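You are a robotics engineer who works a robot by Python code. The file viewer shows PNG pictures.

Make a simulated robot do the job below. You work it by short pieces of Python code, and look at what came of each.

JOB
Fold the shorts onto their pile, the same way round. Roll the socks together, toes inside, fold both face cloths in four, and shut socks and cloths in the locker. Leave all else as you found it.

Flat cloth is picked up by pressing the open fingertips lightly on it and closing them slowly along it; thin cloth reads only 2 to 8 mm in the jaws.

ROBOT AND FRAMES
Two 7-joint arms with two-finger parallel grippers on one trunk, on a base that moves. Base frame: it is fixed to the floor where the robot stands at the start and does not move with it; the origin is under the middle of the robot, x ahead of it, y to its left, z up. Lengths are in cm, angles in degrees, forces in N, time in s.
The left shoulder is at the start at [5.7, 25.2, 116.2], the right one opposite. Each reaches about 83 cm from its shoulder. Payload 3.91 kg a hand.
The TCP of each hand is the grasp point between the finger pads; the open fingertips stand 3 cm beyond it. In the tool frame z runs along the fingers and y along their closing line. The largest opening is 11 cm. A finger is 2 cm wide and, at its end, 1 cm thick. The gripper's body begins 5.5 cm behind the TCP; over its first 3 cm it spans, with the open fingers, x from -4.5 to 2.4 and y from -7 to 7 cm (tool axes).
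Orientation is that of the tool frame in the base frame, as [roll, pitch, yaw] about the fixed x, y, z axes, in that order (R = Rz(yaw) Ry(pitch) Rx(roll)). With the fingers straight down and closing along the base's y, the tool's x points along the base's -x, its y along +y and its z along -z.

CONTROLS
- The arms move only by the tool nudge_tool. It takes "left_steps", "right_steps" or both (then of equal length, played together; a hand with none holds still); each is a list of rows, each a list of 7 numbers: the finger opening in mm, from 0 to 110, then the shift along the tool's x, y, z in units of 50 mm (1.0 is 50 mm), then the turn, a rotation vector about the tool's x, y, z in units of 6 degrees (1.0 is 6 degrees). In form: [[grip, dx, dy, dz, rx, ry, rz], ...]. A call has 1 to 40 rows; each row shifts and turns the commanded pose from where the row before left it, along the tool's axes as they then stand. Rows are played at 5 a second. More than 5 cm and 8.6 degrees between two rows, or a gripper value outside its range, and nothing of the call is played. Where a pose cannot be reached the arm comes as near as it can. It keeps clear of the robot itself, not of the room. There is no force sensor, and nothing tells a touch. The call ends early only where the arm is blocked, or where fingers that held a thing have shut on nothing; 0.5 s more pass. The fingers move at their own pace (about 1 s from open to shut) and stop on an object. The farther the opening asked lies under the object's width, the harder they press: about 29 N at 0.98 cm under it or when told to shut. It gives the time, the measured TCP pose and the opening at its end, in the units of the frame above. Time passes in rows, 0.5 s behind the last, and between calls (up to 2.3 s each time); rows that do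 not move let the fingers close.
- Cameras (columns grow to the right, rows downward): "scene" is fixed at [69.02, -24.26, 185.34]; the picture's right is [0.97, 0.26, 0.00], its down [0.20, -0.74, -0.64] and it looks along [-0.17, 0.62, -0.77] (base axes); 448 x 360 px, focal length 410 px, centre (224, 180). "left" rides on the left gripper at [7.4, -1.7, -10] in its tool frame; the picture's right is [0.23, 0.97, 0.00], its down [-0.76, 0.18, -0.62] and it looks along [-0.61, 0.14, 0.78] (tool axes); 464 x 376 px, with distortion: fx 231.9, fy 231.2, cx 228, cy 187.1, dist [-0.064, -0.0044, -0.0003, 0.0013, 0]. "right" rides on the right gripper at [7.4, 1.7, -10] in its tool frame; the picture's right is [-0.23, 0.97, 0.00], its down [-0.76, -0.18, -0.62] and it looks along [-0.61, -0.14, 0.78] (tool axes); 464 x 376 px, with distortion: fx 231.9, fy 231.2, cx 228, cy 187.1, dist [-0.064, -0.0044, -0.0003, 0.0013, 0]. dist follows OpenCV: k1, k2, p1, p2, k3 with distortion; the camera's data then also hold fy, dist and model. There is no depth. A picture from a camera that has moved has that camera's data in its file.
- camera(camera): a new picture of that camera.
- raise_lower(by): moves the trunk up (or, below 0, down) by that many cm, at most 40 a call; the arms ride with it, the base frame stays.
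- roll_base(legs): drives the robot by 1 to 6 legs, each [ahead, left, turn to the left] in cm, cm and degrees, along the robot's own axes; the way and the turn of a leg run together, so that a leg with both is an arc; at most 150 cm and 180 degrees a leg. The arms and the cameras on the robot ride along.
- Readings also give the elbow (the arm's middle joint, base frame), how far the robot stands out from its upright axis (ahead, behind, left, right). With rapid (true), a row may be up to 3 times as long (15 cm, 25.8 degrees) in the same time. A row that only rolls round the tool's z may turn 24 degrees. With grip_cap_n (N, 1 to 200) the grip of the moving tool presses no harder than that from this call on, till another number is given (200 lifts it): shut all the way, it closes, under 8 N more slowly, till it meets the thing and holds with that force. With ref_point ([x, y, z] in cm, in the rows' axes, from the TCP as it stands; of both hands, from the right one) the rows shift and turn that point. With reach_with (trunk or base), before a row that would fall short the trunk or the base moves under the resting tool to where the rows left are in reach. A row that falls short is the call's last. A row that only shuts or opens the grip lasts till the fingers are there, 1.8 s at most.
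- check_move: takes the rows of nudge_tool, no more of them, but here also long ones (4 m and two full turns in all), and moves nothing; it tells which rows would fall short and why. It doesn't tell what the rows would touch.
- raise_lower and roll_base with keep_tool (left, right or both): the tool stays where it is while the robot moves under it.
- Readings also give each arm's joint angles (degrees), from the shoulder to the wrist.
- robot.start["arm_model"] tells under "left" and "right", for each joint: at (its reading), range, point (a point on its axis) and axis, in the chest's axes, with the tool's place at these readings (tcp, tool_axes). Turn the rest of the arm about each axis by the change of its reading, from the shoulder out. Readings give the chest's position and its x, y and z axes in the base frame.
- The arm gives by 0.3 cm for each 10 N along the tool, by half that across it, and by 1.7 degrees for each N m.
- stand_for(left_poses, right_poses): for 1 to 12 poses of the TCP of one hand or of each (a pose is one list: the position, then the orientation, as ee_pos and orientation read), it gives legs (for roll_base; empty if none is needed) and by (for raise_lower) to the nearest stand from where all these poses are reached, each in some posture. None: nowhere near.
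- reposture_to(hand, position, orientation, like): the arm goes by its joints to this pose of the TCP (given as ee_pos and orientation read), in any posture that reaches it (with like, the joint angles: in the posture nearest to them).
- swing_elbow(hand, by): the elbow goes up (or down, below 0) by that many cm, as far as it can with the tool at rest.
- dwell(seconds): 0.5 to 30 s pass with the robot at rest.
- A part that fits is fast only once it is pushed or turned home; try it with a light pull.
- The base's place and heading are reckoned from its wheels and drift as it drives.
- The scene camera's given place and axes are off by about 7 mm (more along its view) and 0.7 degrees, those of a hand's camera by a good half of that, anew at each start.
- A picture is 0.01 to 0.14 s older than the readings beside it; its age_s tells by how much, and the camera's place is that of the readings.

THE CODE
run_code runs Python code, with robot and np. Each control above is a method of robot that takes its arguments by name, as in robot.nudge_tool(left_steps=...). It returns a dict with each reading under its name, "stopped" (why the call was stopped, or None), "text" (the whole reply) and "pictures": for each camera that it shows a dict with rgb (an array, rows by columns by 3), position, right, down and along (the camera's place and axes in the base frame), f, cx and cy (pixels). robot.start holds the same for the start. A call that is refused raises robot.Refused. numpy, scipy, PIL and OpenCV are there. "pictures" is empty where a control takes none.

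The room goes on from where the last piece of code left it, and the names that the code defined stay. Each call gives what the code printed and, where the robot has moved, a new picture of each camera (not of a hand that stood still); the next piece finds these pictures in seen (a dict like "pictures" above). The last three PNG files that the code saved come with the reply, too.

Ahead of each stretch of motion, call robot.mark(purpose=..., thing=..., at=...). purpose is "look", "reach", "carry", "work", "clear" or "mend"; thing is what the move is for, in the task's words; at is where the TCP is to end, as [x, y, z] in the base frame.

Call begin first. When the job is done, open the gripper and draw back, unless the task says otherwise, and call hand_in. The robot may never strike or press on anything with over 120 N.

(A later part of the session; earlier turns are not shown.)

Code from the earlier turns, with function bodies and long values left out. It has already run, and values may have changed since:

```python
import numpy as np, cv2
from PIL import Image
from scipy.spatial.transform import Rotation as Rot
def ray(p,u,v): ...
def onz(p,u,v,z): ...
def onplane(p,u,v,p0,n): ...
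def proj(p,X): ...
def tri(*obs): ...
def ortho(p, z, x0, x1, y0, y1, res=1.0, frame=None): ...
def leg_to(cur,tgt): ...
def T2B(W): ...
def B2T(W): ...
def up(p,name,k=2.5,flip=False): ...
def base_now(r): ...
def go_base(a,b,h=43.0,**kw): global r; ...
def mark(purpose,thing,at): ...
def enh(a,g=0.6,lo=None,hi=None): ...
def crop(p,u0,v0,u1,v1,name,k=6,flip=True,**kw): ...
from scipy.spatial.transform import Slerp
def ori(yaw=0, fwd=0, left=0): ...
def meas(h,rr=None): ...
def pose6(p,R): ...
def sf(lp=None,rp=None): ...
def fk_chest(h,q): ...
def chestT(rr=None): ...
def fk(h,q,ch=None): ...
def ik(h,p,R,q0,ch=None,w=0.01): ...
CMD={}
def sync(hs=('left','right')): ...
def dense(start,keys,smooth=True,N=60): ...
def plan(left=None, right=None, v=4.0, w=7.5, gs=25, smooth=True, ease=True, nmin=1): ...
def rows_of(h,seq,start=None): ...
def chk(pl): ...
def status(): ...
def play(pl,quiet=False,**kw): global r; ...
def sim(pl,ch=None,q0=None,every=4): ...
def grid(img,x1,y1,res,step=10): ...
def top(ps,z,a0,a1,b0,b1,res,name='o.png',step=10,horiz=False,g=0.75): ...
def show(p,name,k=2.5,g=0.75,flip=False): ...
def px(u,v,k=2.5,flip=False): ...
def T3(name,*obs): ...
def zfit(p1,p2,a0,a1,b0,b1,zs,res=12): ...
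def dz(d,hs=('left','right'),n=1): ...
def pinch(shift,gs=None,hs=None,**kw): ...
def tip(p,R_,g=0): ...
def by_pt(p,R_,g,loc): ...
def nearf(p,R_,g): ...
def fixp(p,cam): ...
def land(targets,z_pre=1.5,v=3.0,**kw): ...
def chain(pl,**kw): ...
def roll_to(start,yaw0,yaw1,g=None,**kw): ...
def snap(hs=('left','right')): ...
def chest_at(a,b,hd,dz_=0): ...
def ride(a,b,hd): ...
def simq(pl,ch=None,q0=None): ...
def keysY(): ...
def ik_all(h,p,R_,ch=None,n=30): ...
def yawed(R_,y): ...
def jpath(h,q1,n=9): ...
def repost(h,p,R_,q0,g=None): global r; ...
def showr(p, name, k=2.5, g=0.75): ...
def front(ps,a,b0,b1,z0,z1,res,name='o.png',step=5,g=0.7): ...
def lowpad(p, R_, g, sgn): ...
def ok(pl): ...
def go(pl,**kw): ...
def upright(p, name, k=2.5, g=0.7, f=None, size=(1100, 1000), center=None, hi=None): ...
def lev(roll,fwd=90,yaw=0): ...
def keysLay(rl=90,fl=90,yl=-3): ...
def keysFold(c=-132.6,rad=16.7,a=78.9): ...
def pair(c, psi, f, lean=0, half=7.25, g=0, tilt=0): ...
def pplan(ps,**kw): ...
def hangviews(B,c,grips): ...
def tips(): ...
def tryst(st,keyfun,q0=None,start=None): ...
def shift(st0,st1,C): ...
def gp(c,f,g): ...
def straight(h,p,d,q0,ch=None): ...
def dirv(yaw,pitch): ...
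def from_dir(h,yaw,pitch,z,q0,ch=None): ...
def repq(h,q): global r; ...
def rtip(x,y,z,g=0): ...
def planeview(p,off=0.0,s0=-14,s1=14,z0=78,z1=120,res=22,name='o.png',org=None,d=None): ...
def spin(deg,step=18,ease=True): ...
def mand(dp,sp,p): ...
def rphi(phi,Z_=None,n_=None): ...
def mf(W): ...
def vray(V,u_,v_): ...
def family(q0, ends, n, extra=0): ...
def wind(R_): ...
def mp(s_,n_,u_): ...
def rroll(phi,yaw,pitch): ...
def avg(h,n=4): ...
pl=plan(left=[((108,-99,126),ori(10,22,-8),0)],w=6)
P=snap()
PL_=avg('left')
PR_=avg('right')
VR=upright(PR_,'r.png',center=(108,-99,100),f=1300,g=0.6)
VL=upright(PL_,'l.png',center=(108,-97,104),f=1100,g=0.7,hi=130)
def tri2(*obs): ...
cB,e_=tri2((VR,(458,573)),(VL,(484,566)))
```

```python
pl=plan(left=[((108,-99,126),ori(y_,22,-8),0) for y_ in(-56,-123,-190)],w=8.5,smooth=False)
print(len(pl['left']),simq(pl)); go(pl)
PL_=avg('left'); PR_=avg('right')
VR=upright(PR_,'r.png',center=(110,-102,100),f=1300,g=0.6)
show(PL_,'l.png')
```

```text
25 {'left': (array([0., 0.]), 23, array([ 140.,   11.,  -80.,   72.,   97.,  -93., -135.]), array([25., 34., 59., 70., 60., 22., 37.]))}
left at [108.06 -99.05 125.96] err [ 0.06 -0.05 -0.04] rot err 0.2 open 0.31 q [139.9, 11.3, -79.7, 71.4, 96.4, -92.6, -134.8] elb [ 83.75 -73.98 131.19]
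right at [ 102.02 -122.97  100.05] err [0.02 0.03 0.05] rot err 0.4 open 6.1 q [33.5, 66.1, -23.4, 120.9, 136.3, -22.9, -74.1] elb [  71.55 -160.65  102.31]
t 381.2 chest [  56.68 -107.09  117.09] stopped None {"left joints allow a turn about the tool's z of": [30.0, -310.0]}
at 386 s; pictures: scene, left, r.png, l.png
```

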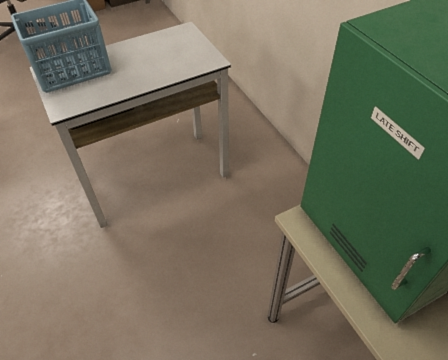

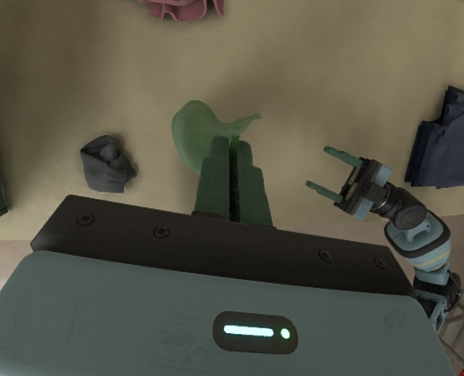

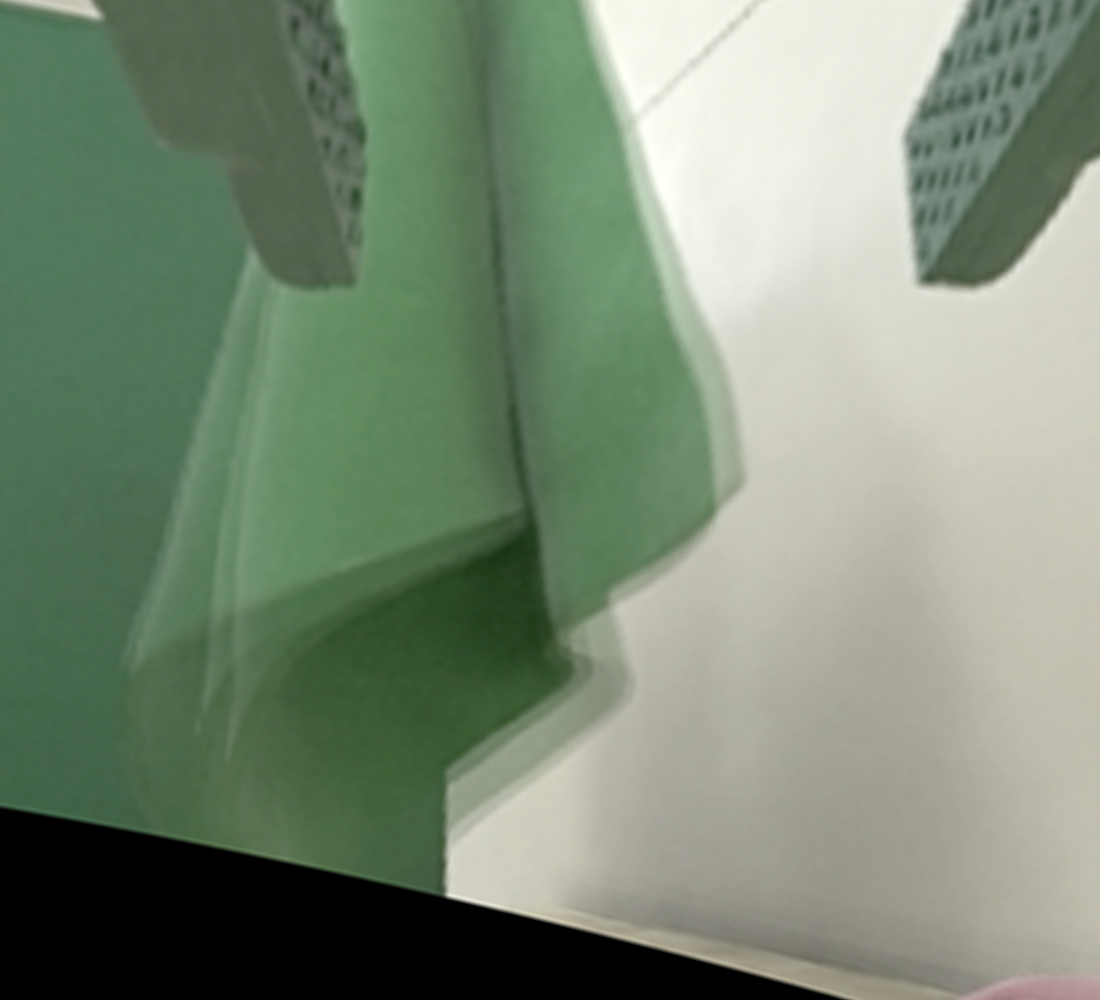

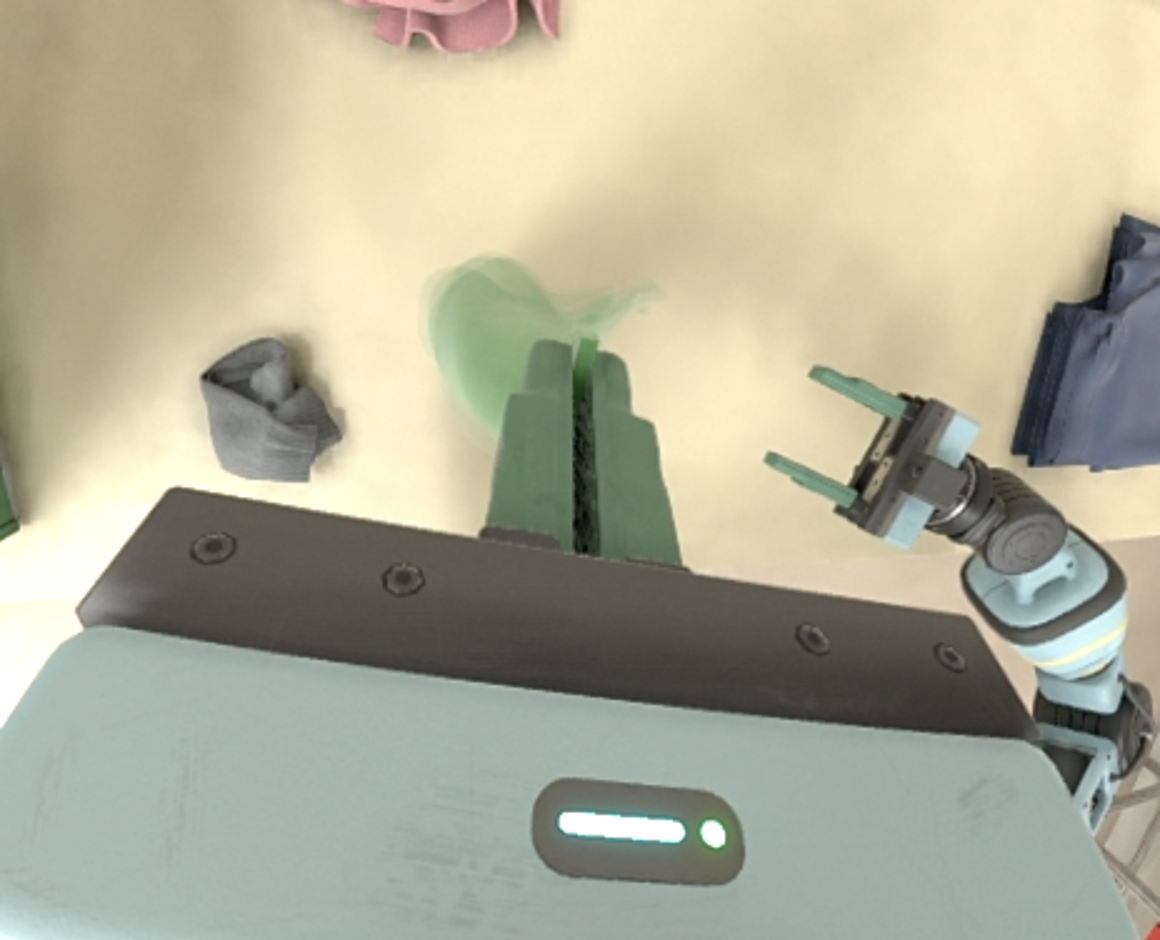

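```python
r=robot.dwell(seconds=3)
L_=[];R__=[]
for i in range(3):
    S_=snap(); L_.append(S_['left']); R__.append(S_['right'])
Image.fromarray(np.hstack([enh(p_['rgb'][70:190,150:300],g=0.7,lo=0,hi=130) for p_ in L_])).resize((1350,360),Image.BICUBIC).save('o.png')
PL_=L_[-1]; PR_=R__[-1]
VR=upright(PR_,'r.png',center=(110,-102,100),f=1300,g=0.6)
VL=upright(PL_,'l.png',center=(110,-102,100),f=1500,g=0.7,hi=150)
```

```text
at 392 s; pictures: scene, o.png, r.png, l.png
```

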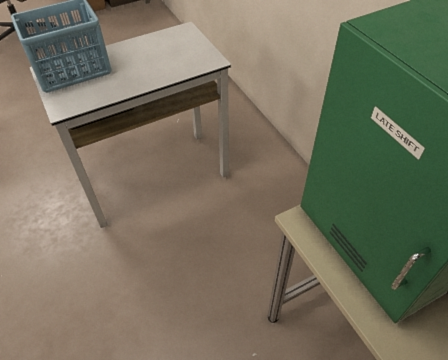

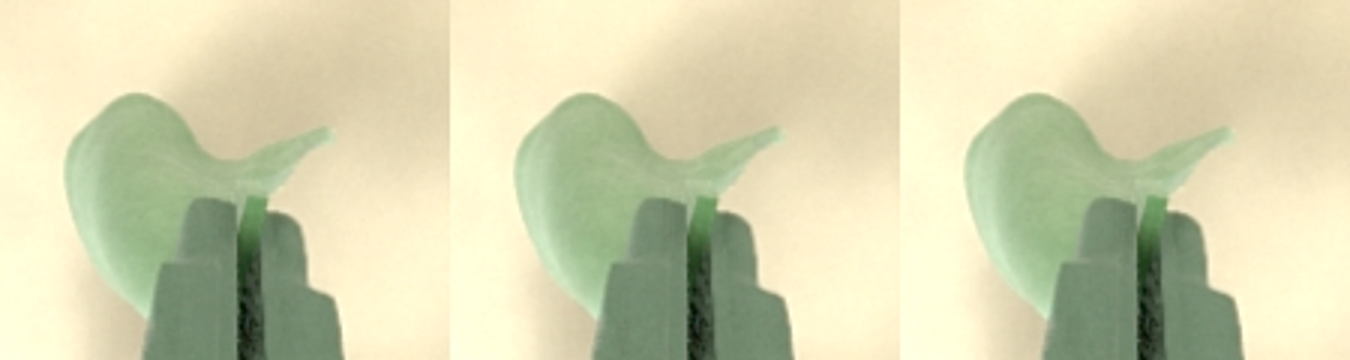

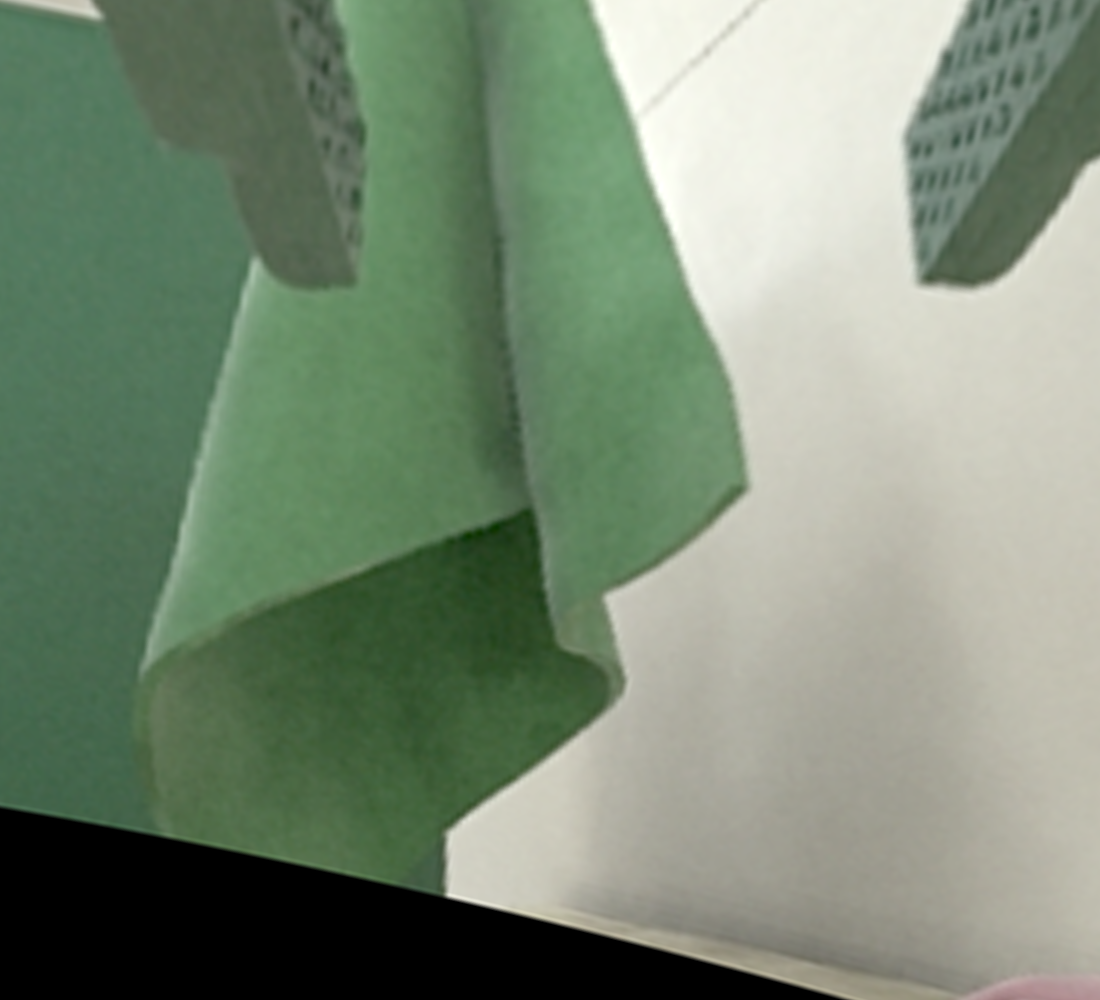

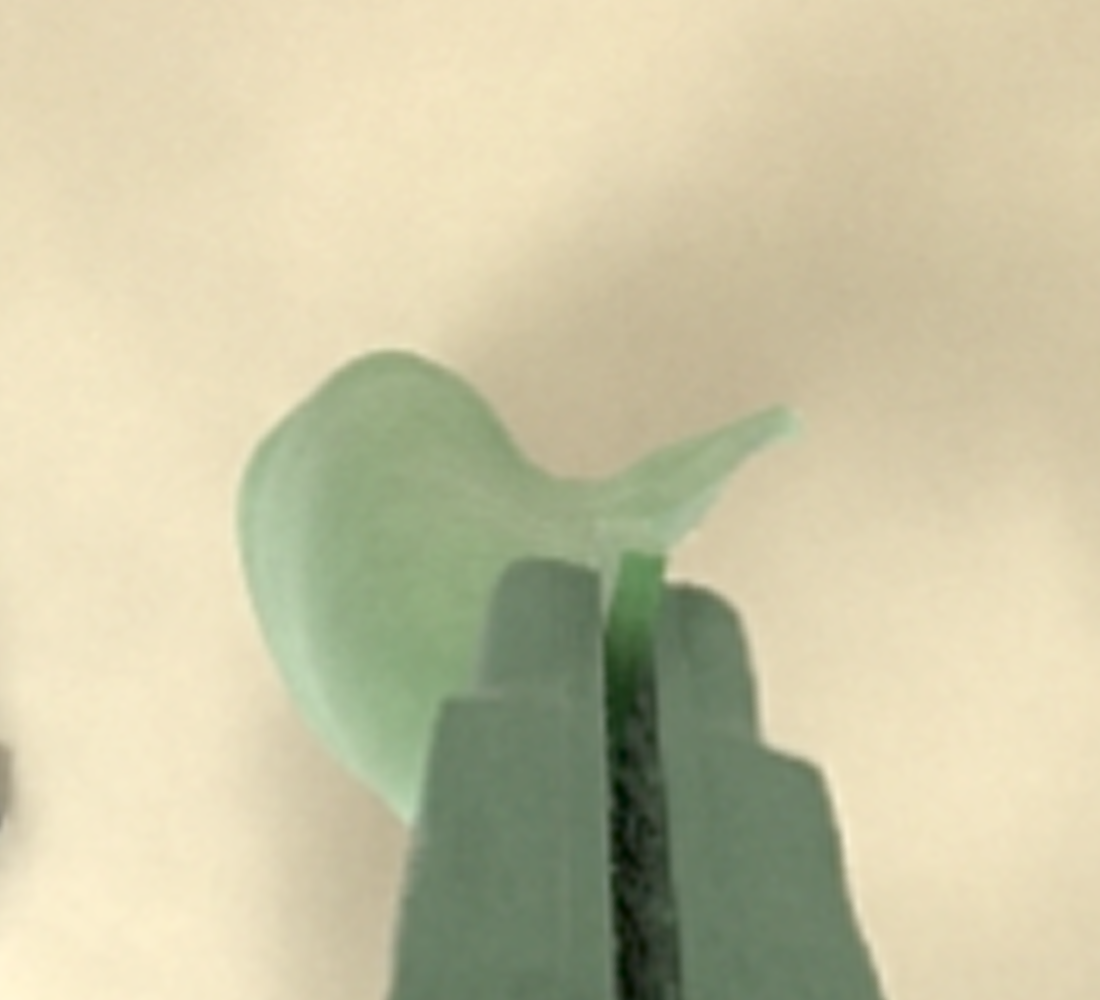

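```python
cB,e_=tri2((VR,(746,486)),(VL,(783,408))); print(cB,e_)
print(tri2((VR,(732,385)),(VL,(800,425))))
for uv in [(700,430),(660,448),(590,480)]:
    print(min((tri2((VR,q_),(VL,uv))[1][0],q_,tuple(tri2((VR,q_),(VL,uv))[0].round(1))) for q_ in [(720,515),(690,542),(660,562),(630,580),(600,598),(575,615),(556,635)]))
print('A tip',CMD['left'][0]+CMD['left'][1].apply([0.8,0,3]))
```

```text
[ 112.26 -108.18   99.45] [0.15, 0.15]
(array([ 111.89, -108.03,  101.75]), [0.0, 0.0])
(0.04, (690, 542), (np.float64(111.8), np.float64(-106.3), np.float64(98.4)))
(0.06, (660, 562), (np.float64(111.4), np.float64(-105.3), np.float64(98.0)))
(0.12, (600, 598), (np.float64(110.6), np.float64(-103.5), np.float64(97.3)))
A tip [109.85 -99.52 123.56]
at 392 s; pictures: none, as the robot has not moved
```

```python
RB=lev(0,75,98); tB=np.array([111.35,-105.5,99.8]); dB=RB.apply([0,0,1])
pl=plan(right=[tip(tB-dB*9,RB,44),tip(tB-dB*3.8,RB,42)],v=3)
sim(pl,every=2)
mark('reach','face cloths',tip(tB,RB)[0])
go(pl)
P=snap(); show(P['right'],'r.png',flip=True,g=0.6); VL=upright(P['left'],'l.png',center=(110,-106,100),f=1300,g=0.7,hi=150)
```

```text
right 0 [ 103.36 -122.86  100.48] [ 39.  65. -26. 117. 135. -28. -72.] e 0.0 0.0 elb [  72.87 -160.02  102.02]
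right 2 [ 108.72 -121.48  102.08] [ 59.  56. -34. 101. 131. -47. -68.] e 0.0 0.0 elb [  79.35 -156.04  101.08]
right 4 [ 112.65 -118.29  102.87] [ 75.  43. -41.  81. 129. -67. -70.] e 0.0 0.0 elb [  86.26 -149.93  101.97]
right 6 [ 112.65 -113.32  102.03] [ 79.  37. -45.  77. 126. -69. -70.] e 0.0 0.0 elb [  88.57 -146.27  101.88]
right 7 [ 112.26 -112.    101.56] [ 79.  36. -46.  78. 125. -68. -70.] e 0.0 0.0 elb [  88.64 -145.77  101.51]
left at [108.08 -99.02 125.98] err [ 0.08 -0.02 -0.02] rot err 0.3 open 0.31 q [140.1, 11.3, -79.7, 71.4, 96.4, -92.7, -134.7] elb [ 83.74 -73.97 131.08]
right at [ 112.29 -112.04  101.58] err [ 0.02 -0.03  0.02] rot err 0.2 open 4.2 q [79.0, 36.2, -46.7, 78.0, 125.8, -67.1, -69.9] elb [  88.65 -145.99  101.59]
t 394.0 chest [  56.7  -107.1   117.03] stopped None {"right joints allow a turn about the tool's z of": [260.0, -110.0]}
at 394 s; pictures: scene, right, r.png, l.png
```

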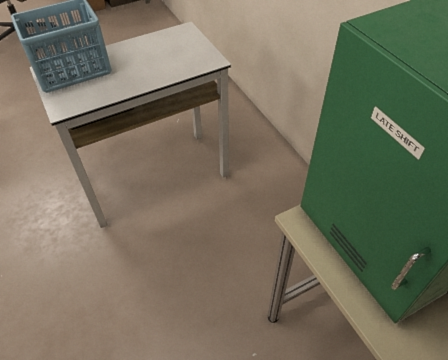

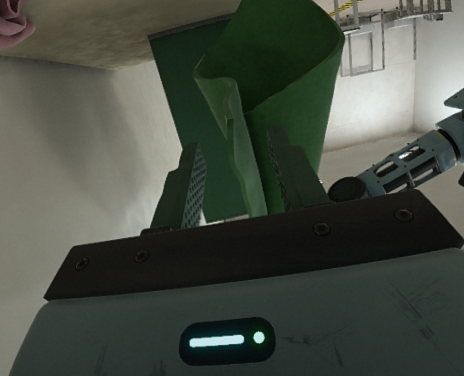

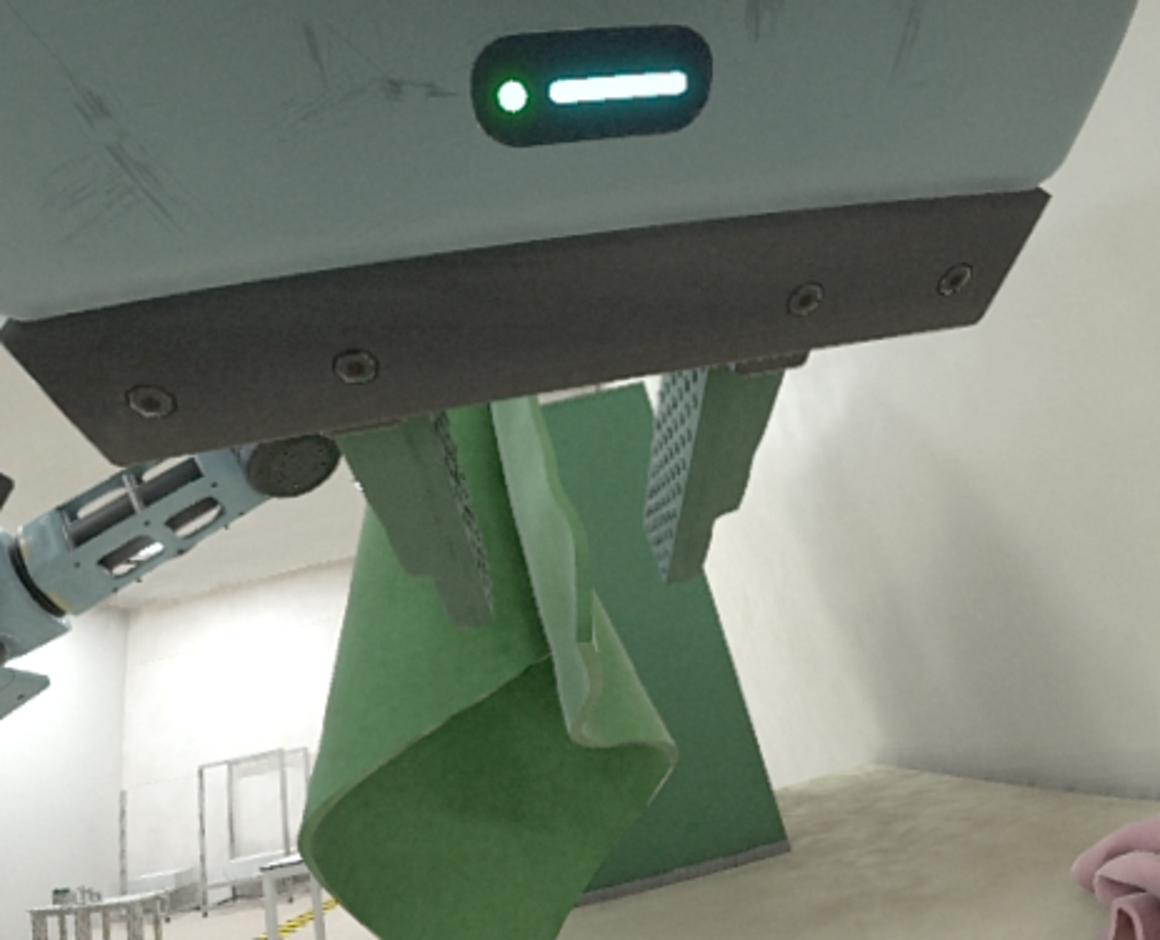

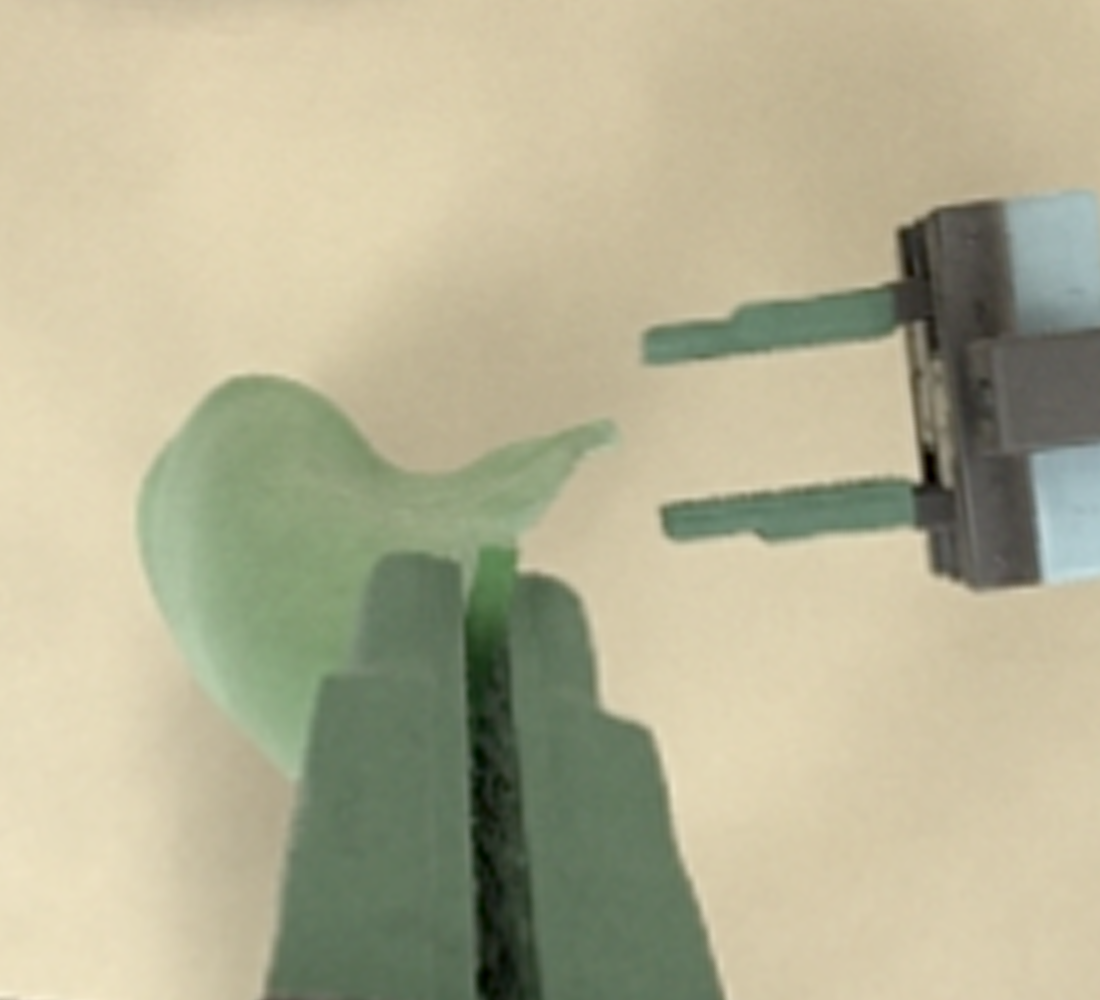

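```python
def rawV(p,u_,v_,flip=True): o_,d_=ray(p,*px(u_,v_,flip=flip)); return ({'position':np.array(o_),'along':d_,'right':d_*0,'down':d_*0,'f':1,'cx':0,'cy':0},(0,0))
cB,e_=tri2(rawV(P['right'],585,642),(VL,(607,424)))
loc=CMD['right'][1].inv().apply(cB-CMD['right'][0]); print(cB,e_,loc)
# corner to end at tool (1.3, 0.2, 0.4)
pg=cB-RB.apply([1.3,0,0.4])+RB.apply([0,-0.2*np.sign(RB.apply([0,1,0])[0]),0])
print(pg,tip(tB,RB)[0])
p_=CMD['right'][0]
pl={'right':[(p_+(pg-p_)*f_,RB,g) for f_,g in [(0.25,40),(0.6,38),(0.9,34),(0.98,26),(0.99,16),(1.0,6),(1.0,0),(1.0,0)]]}
go(pl)
P=snap(); show(P['right'],'r.png',flip=True,g=0.6); VL=upright(P['left'],'l.png',center=(110,-106,100),f=1300,g=0.7,hi=150)
```

```text
[ 112.08 -108.04   99.11] [0.24, 0.24] [ 1.35 -0.37  4.45]
[ 111.88 -108.12  100.47] [ 111.75 -108.37  100.58]
left at [108.1  -99.01 125.95] err [ 0.1  -0.01 -0.05] rot err 0.3 open 0.31 q [140.0, 11.3, -79.7, 71.4, 96.4, -92.7, -134.7] elb [ 83.74 -73.97 131.08]
right at [ 111.95 -108.16  100.57] err [ 0.06 -0.05  0.1 ] rot err 0.0 open 0.31 q [79.0, 32.0, -48.1, 77.6, 122.6, -64.0, -68.5] elb [  89.34 -143.61  100.81]
t 396.3 chest [  56.71 -107.09  117.03] stopped None {"right joints allow a turn about the tool's z of": [260.0, -110.0]}
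at 397 s; pictures: scene, right, r.png, l.png
```

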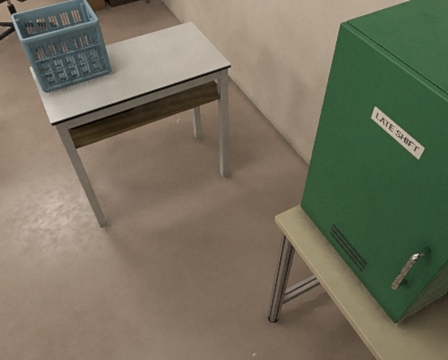

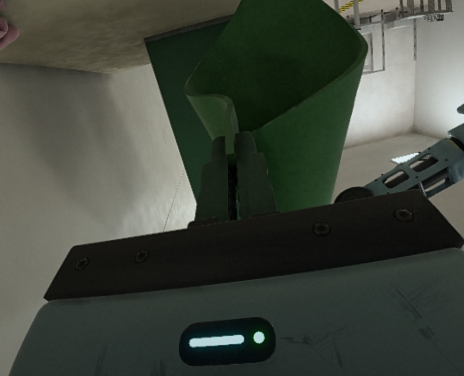

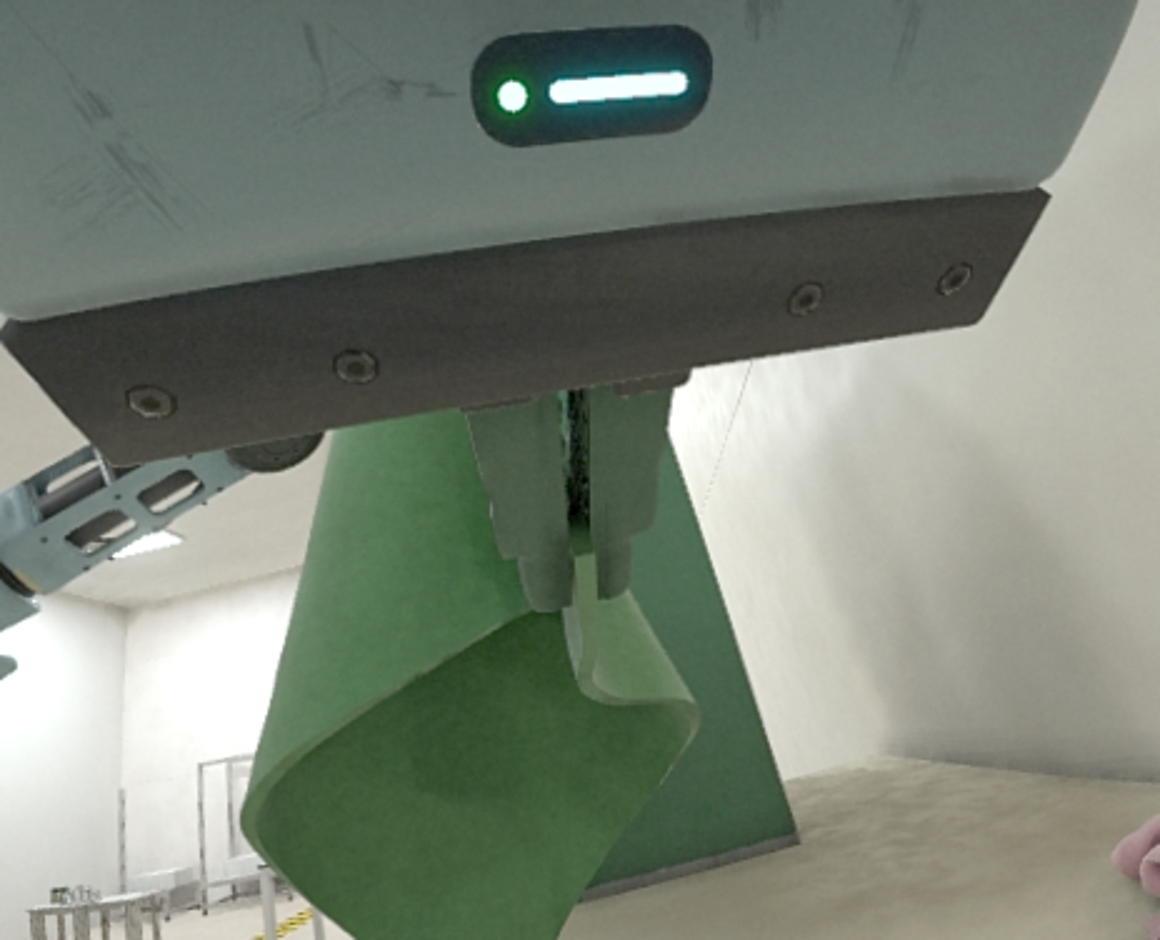

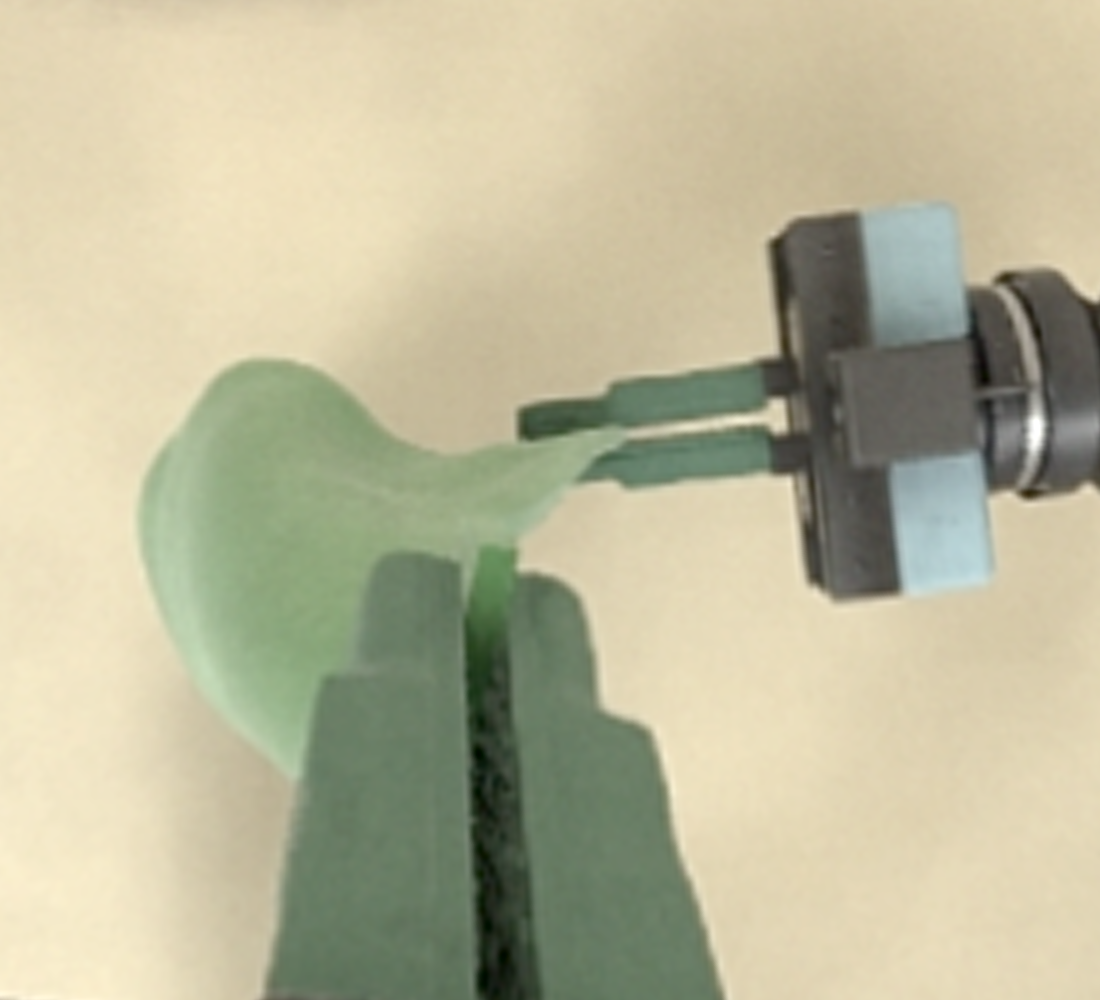

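```python
LOC={'left':np.array([1.2,0,3.0]),'right':np.array([1.3,0,0.4])}
def cpose(h,c,R_,g=0): return by_pt(c,R_,g,LOC[h])
def unride(pose,fin):
    a0,b0=B2T([*base_now(r)[:2],0])[:2]; h0=base_now(r)[2]-43
    Rz=Rot.from_euler('z',h0-fin[2],degrees=True); return (Rz.apply(pose[0]-[fin[0],fin[1],0])+[a0,b0,0],Rz*pose[1],pose[2])
FIN=(41,-116,20)
RLs=ori(180,38,0); RRs=ori(180,0,8)
eL=unride(cpose('left',(77,-113,109),RLs),FIN); eR=unride(cpose('right',(102.3,-113,109),RRs),FIN)
def mid(h,e,f_=0.5,off=(0,0,0)): return ((CMD[h][0]*(1-f_)+e[0]*f_)+np.array(off),Slerp([0,1],Rot.concatenate([CMD[h][1],e[1]]))(f_),e[2])
pl=plan(left=[mid('left',eL,0.5,(-1.5,1,1.5)),eL],right=[mid('right',eR,0.5,(1.5,-1,-1)),eR],w=7,v=3)
print([round(float(np.linalg.norm(a_[0]+a_[1].apply(LOC['left'])-b_[0]-b_[1].apply(LOC['right']))),1) for a_,b_ in zip(pl['left'],pl['right'])])
sim(pl,every=4); chk(pl)
```

```text
[25.8, 25.3, 24.8, 24.5, 24.3, 24.1, 24.0, 23.9, 23.9, 24.0, 24.1, 24.3, 24.6, 25.0, 25.3]
left 0 [107.   -99.31 125.65] [ 140.   12.  -80.   75.   96.  -92. -132.] e 0.0 0.0 elb [ 83.53 -73.35 131.1 ]
left 4 [  99.58 -102.15  122.31] [ 140.   17.  -80.   99.   93.  -89. -114.] e 0.0 0.0 elb [ 82.79 -71.03 131.  ]
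left 8 [  93.24 -105.57  118.13] [141.  14. -81. 114.  88. -87. -97.] e 0.0 0.0 elb [ 83.14 -72.4  131.27]
left 12 [  87.79 -109.71  112.85] [141.   5. -85. 124.  80. -87. -79.] e 0.0 0.0 elb [ 84.35 -77.56 131.32]
left 14 [  86.02 -111.42  110.63] [140.   0. -87. 125.  77. -88. -72.] e 0.0 0.0 elb [ 84.77 -80.43 131.04]
right 0 [ 112.11 -108.57  100.65] [ 81.  32. -49.  76. 122. -67. -70.] e 0.0 0.0 elb [  89.77 -143.52  101.51]
right 4 [ 113.33 -111.84  102.49] [ 93.  30. -54.  68. 114. -85. -84.] e 0.0 0.0 elb [  92.57 -142.26  107.17]
right 8 [ 113.51 -114.37  104.9 ] [103.  30. -61.  68. 104. -96. -96.] e 0.0 0.0 elb [  93.83 -141.53  111.98]
right 12 [ 112.77 -116.34  108.05] [ 111.   31.  -66.   77.   93. -102. -106.] e 0.0 0.0 elb [  94.01 -141.87  115.91]
right 14 [ 112.24 -116.91  109.4 ] [ 114.   31.  -68.   81.   89. -104. -110.] e 0.0 0.0 elb [  93.89 -142.2   117.23]
15 rows: left hand would fall short: row 15 (row 15: the arm would meet the robot's body; short by 1.1 cm and 1.0 degrees; the last pose is in reach with the trunk moved by 5.0 cm; with reach_with the robot looks for a place from which the rows are in reach)
at 397 s; pictures: scene
```

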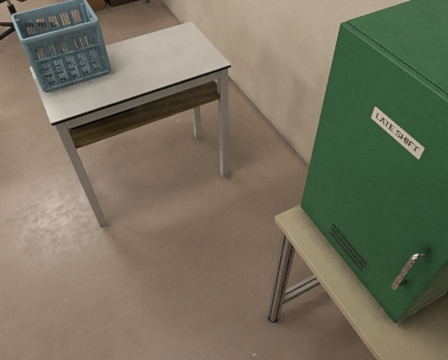

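```python
qLn=np.array([110,5,-85,120,70,-88,-80.]); qRn=np.array([105,25,-85,80,85,-90,-110.])
for FIN in [(38,-116,22),(38,-114,25),(37,-112,25),(38,-110,20)]:
    ch=chest_at(*FIN); print(FIN)
    for b_,z_ in[(-114,110),(-114,81),(-101,95),(-107,93)]:
        l_=cpose('left',(77,b_,z_),ori(180,30,0)); r_=cpose('right',(102.3,b_,z_),ori(180,0,12))
        a1=ik('left',l_[0],l_[1],qLn,ch); a2=ik('right',r_[0],r_[1],qRn,ch)
        print('  ',b_,z_,np.round(a1[0]),round(a1[1],1),np.round(a2[0]),round(a2[1],1))
    eL=unride(cpose('left',(77,-113,109),ori(180,30,0)),FIN); eR=unride(cpose('right',(102.3,-113,109),ori(180,0,10)),FIN)
    pl=plan(left=[mid('left',eL,0.5,(-1.5,1,1.5)),eL],right=[mid('right',eR,0.5,(1.5,-1,-1)),eR],w=7,v=3); chk(pl)
```

```text
(38, -116, 22)
   -114 110 [127.  -4. -77. 112.  76. -99. -88.] 0.0 [ 118.   37.  -74.   78.   95.  -98. -115.] 0.0
   -114 81 [ 100.   -5. -110.  108.   40.  -82.  -78.] 0.0 [  93.   36.  -84.   75.   81.  -69. -120.] 0.0
   -101 95 [113.  20. -94. 129.  56. -86. -91.] 0.0 [ 107.   18.  -80.   62.   85.  -82. -115.] 0.0
   -107 93 [112.   8. -97. 124.  54. -88. -84.] 0.0 [ 104.   28.  -80.   73.   85.  -81. -114.] 0.0
15 rows: every row is in reach
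(38, -114, 25)
   -114 110 [128. -10. -77. 107.  76. -98. -89.] 0.0 [ 118.   45.  -73.   84.   96.  -99. -114.] 0.0
   -114 81 [ 100.  -11. -110.  104.   42.  -81.  -80.] 0.0 [  92.   44.  -84.   81.   82.  -68. -119.] 0.0
   -101 95 [113.  13. -94. 125.  56. -86. -91.] 0.0 [ 106.   27.  -80.   71.   86.  -83. -112.] 0.0
   -107 93 [112.   2. -97. 119.  54. -87. -85.] 0.0 [ 104.   37.  -80.   80.   85.  -81. -112.] 0.0
15 rows: every row is in reach
(37, -112, 25)
   -114 110 [128. -14. -77. 102.  75. -97. -90.] 0.0 [ 118.   47.  -73.   83.   96.  -99. -117.] 0.0
   -114 81 [ 100.  -15. -110.   99.   43.  -80.  -81.] 0.0 [  92.   46.  -83.   80.   83.  -68. -122.] 0.0
   -101 95 [113.   9. -94. 122.  57. -86. -90.] 0.0 [ 106.   29.  -80.   72.   86.  -83. -114.] 0.0
   -107 93 [112.  -2. -97. 115.  55. -87. -85.] 0.0 [ 103.   39.  -80.   80.   86.  -81. -115.] 0.0
15 rows: every row is in reach
(38, -110, 20)
   -114 110 [ 128.  -13.  -77.  104.   76. -100.  -85.] 0.0 [ 118.   42.  -73.   81.   96.  -99. -119.] 0.0
   -114 81 [ 100.  -14. -110.  101.   43.  -84.  -76.] 0.0 [  93.   42.  -84.   79.   83.  -69. -124.] 0.0
   -101 95 [113.  10. -94. 126.  57. -90. -84.] 0.0 [ 106.   25.  -80.   70.   86.  -83. -115.] 0.0
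   -107 93 [112.  -1. -97. 118.  55. -91. -79.] 0.0 [ 104.   34.  -80.   79.   86.  -81. -117.] 0.0
15 rows: every row is in reach
at 397 s; pictures: scene
```

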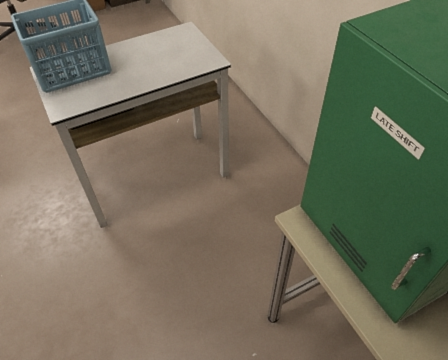

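```python
FIN=(37,-111.5,19)
eL=unride(cpose('left',(77,-113,109.5),ori(180,30,0)),FIN); eR=unride(cpose('right',(102.4,-113,109.5),ori(180,0,10)),FIN)
pl=plan(left=[mid('left',eL,0.5,(-1.5,1,1.5)),eL],right=[mid('right',eR,0.5,(1.5,-1,-1)),eR],w=7,v=3)
mark('work','face cloths',cpose('right',(102.4,-113,109.5),ori(180,0,10))[0])
go(pl)
P=snap(); show(P['right'],'r.png',g=0.6); show(P['left'],'l.png',g=0.6)
```

```text
left at [  89.63 -116.21  111.5 ] err [ 0.21 -0.16  0.  ] rot err 0.3 open 0.31 q [139.5, -6.2, -86.7, 107.0, 84.1, -86.0, -83.5] elb [ 85.09 -84.12 130.3 ]
right at [ 115.49 -121.03  109.97] err [-0.09  0.04  0.08] rot err 0.4 open 0.31 q [114.1, 33.3, -66.5, 73.9, 88.6, -104.1, -119.9] elb [  93.51 -143.26  117.31]
t 400.3 chest [  56.7  -107.09  117.05] stopped None {"left joints allow a turn about the tool's z of": [80.0, -260.0], "right joints allow a turn about the tool's z of": [290.0, -50.0]}
at 402 s; pictures: scene, right, left, r.png, l.png
```

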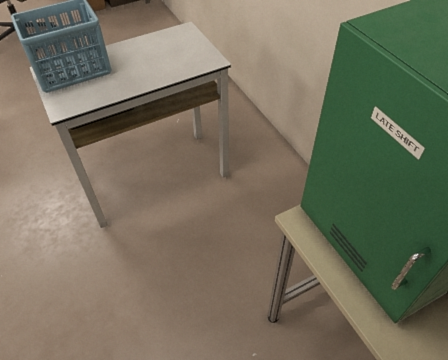

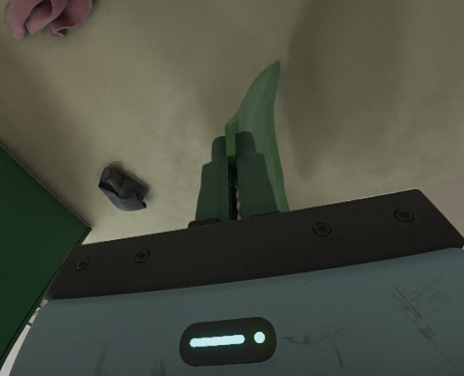

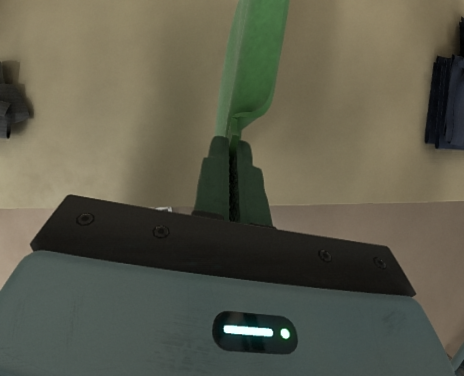

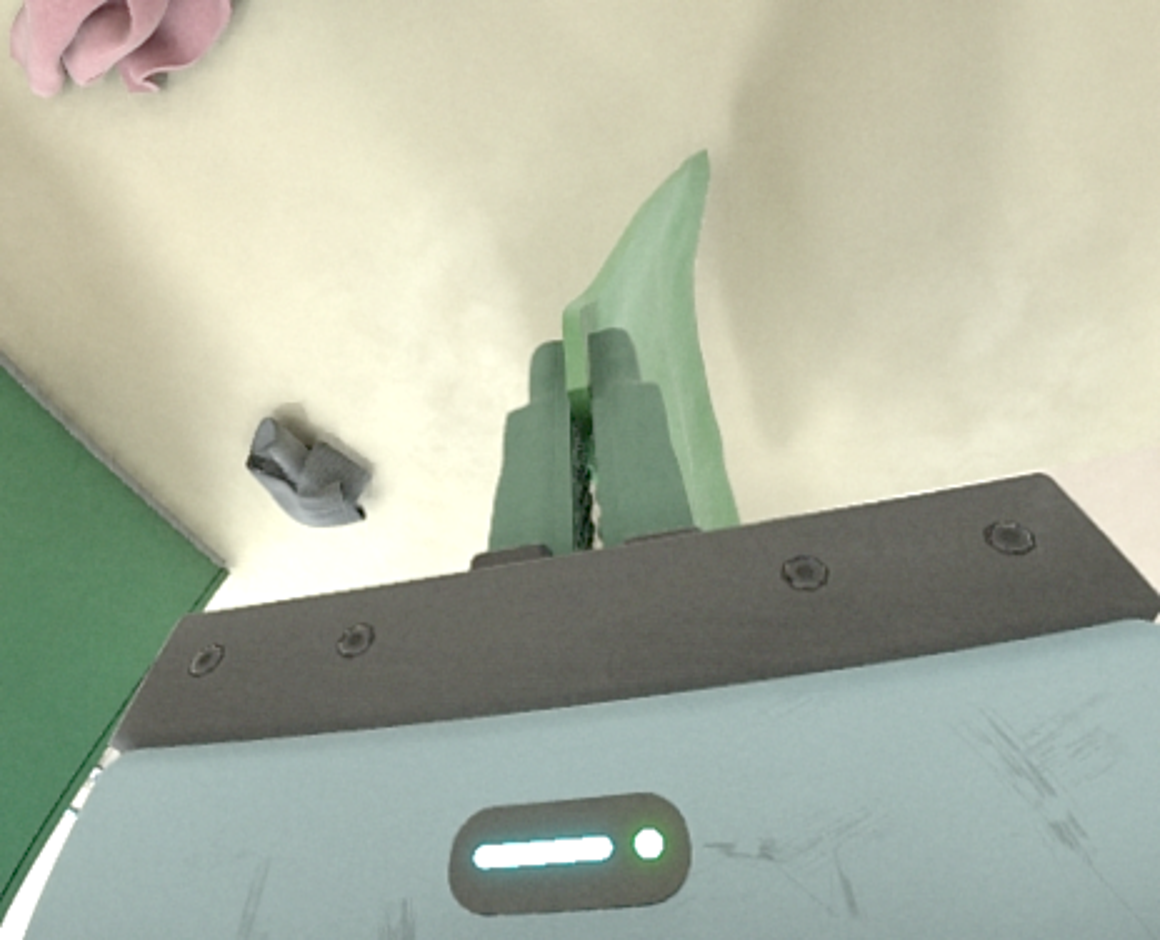

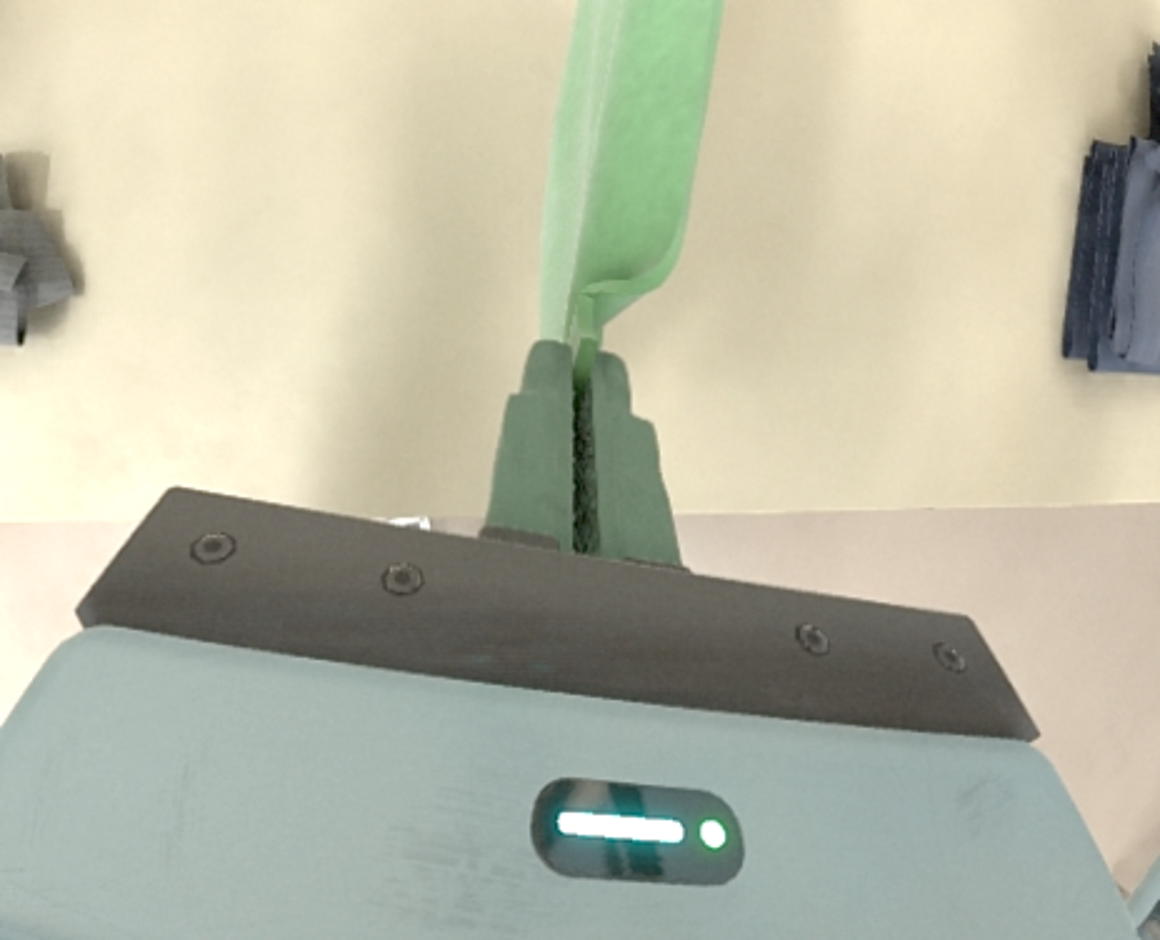

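```python
go_base(FIN[0],FIN[1],43+FIN[2]); sync(); status()
for h in CMD: print(h,CMD[h][0]+CMD[h][1].apply(LOC[h]))
P=snap(); show(P['right'],'r.png',g=0.6); show(P['left'],'l.png',g=0.6); top([P['left'],P['right']],80,70,112,-135,-70,9,horiz=True,step=5)
```

```text
stopped None | cut None | base [  36.91 -111.43] 61.9
left at [  74.27 -113.17  111.52] err [0. 0. 0.] rot err 0.0 open 0.31 q [139.5, -6.2, -86.7, 107.0, 84.1, -85.9, -83.5] elb [ 63.86 -82.38 130.3 ]
right at [ 100.63 -113.08  110.04] err [0. 0. 0.] rot err 0.0 open 0.31 q [114.1, 33.3, -66.4, 73.9, 88.5, -104.0, -120.1] elb [  83.24 -139.02  117.31]
t 406.8 chest [  40.23 -110.31  117.04] stopped None {}
left [  76.81 -113.16  109.53]
right [ 101.93 -113.01  109.64]
at 408 s; pictures: scene, right, left, r.png, l.png, o.png
```

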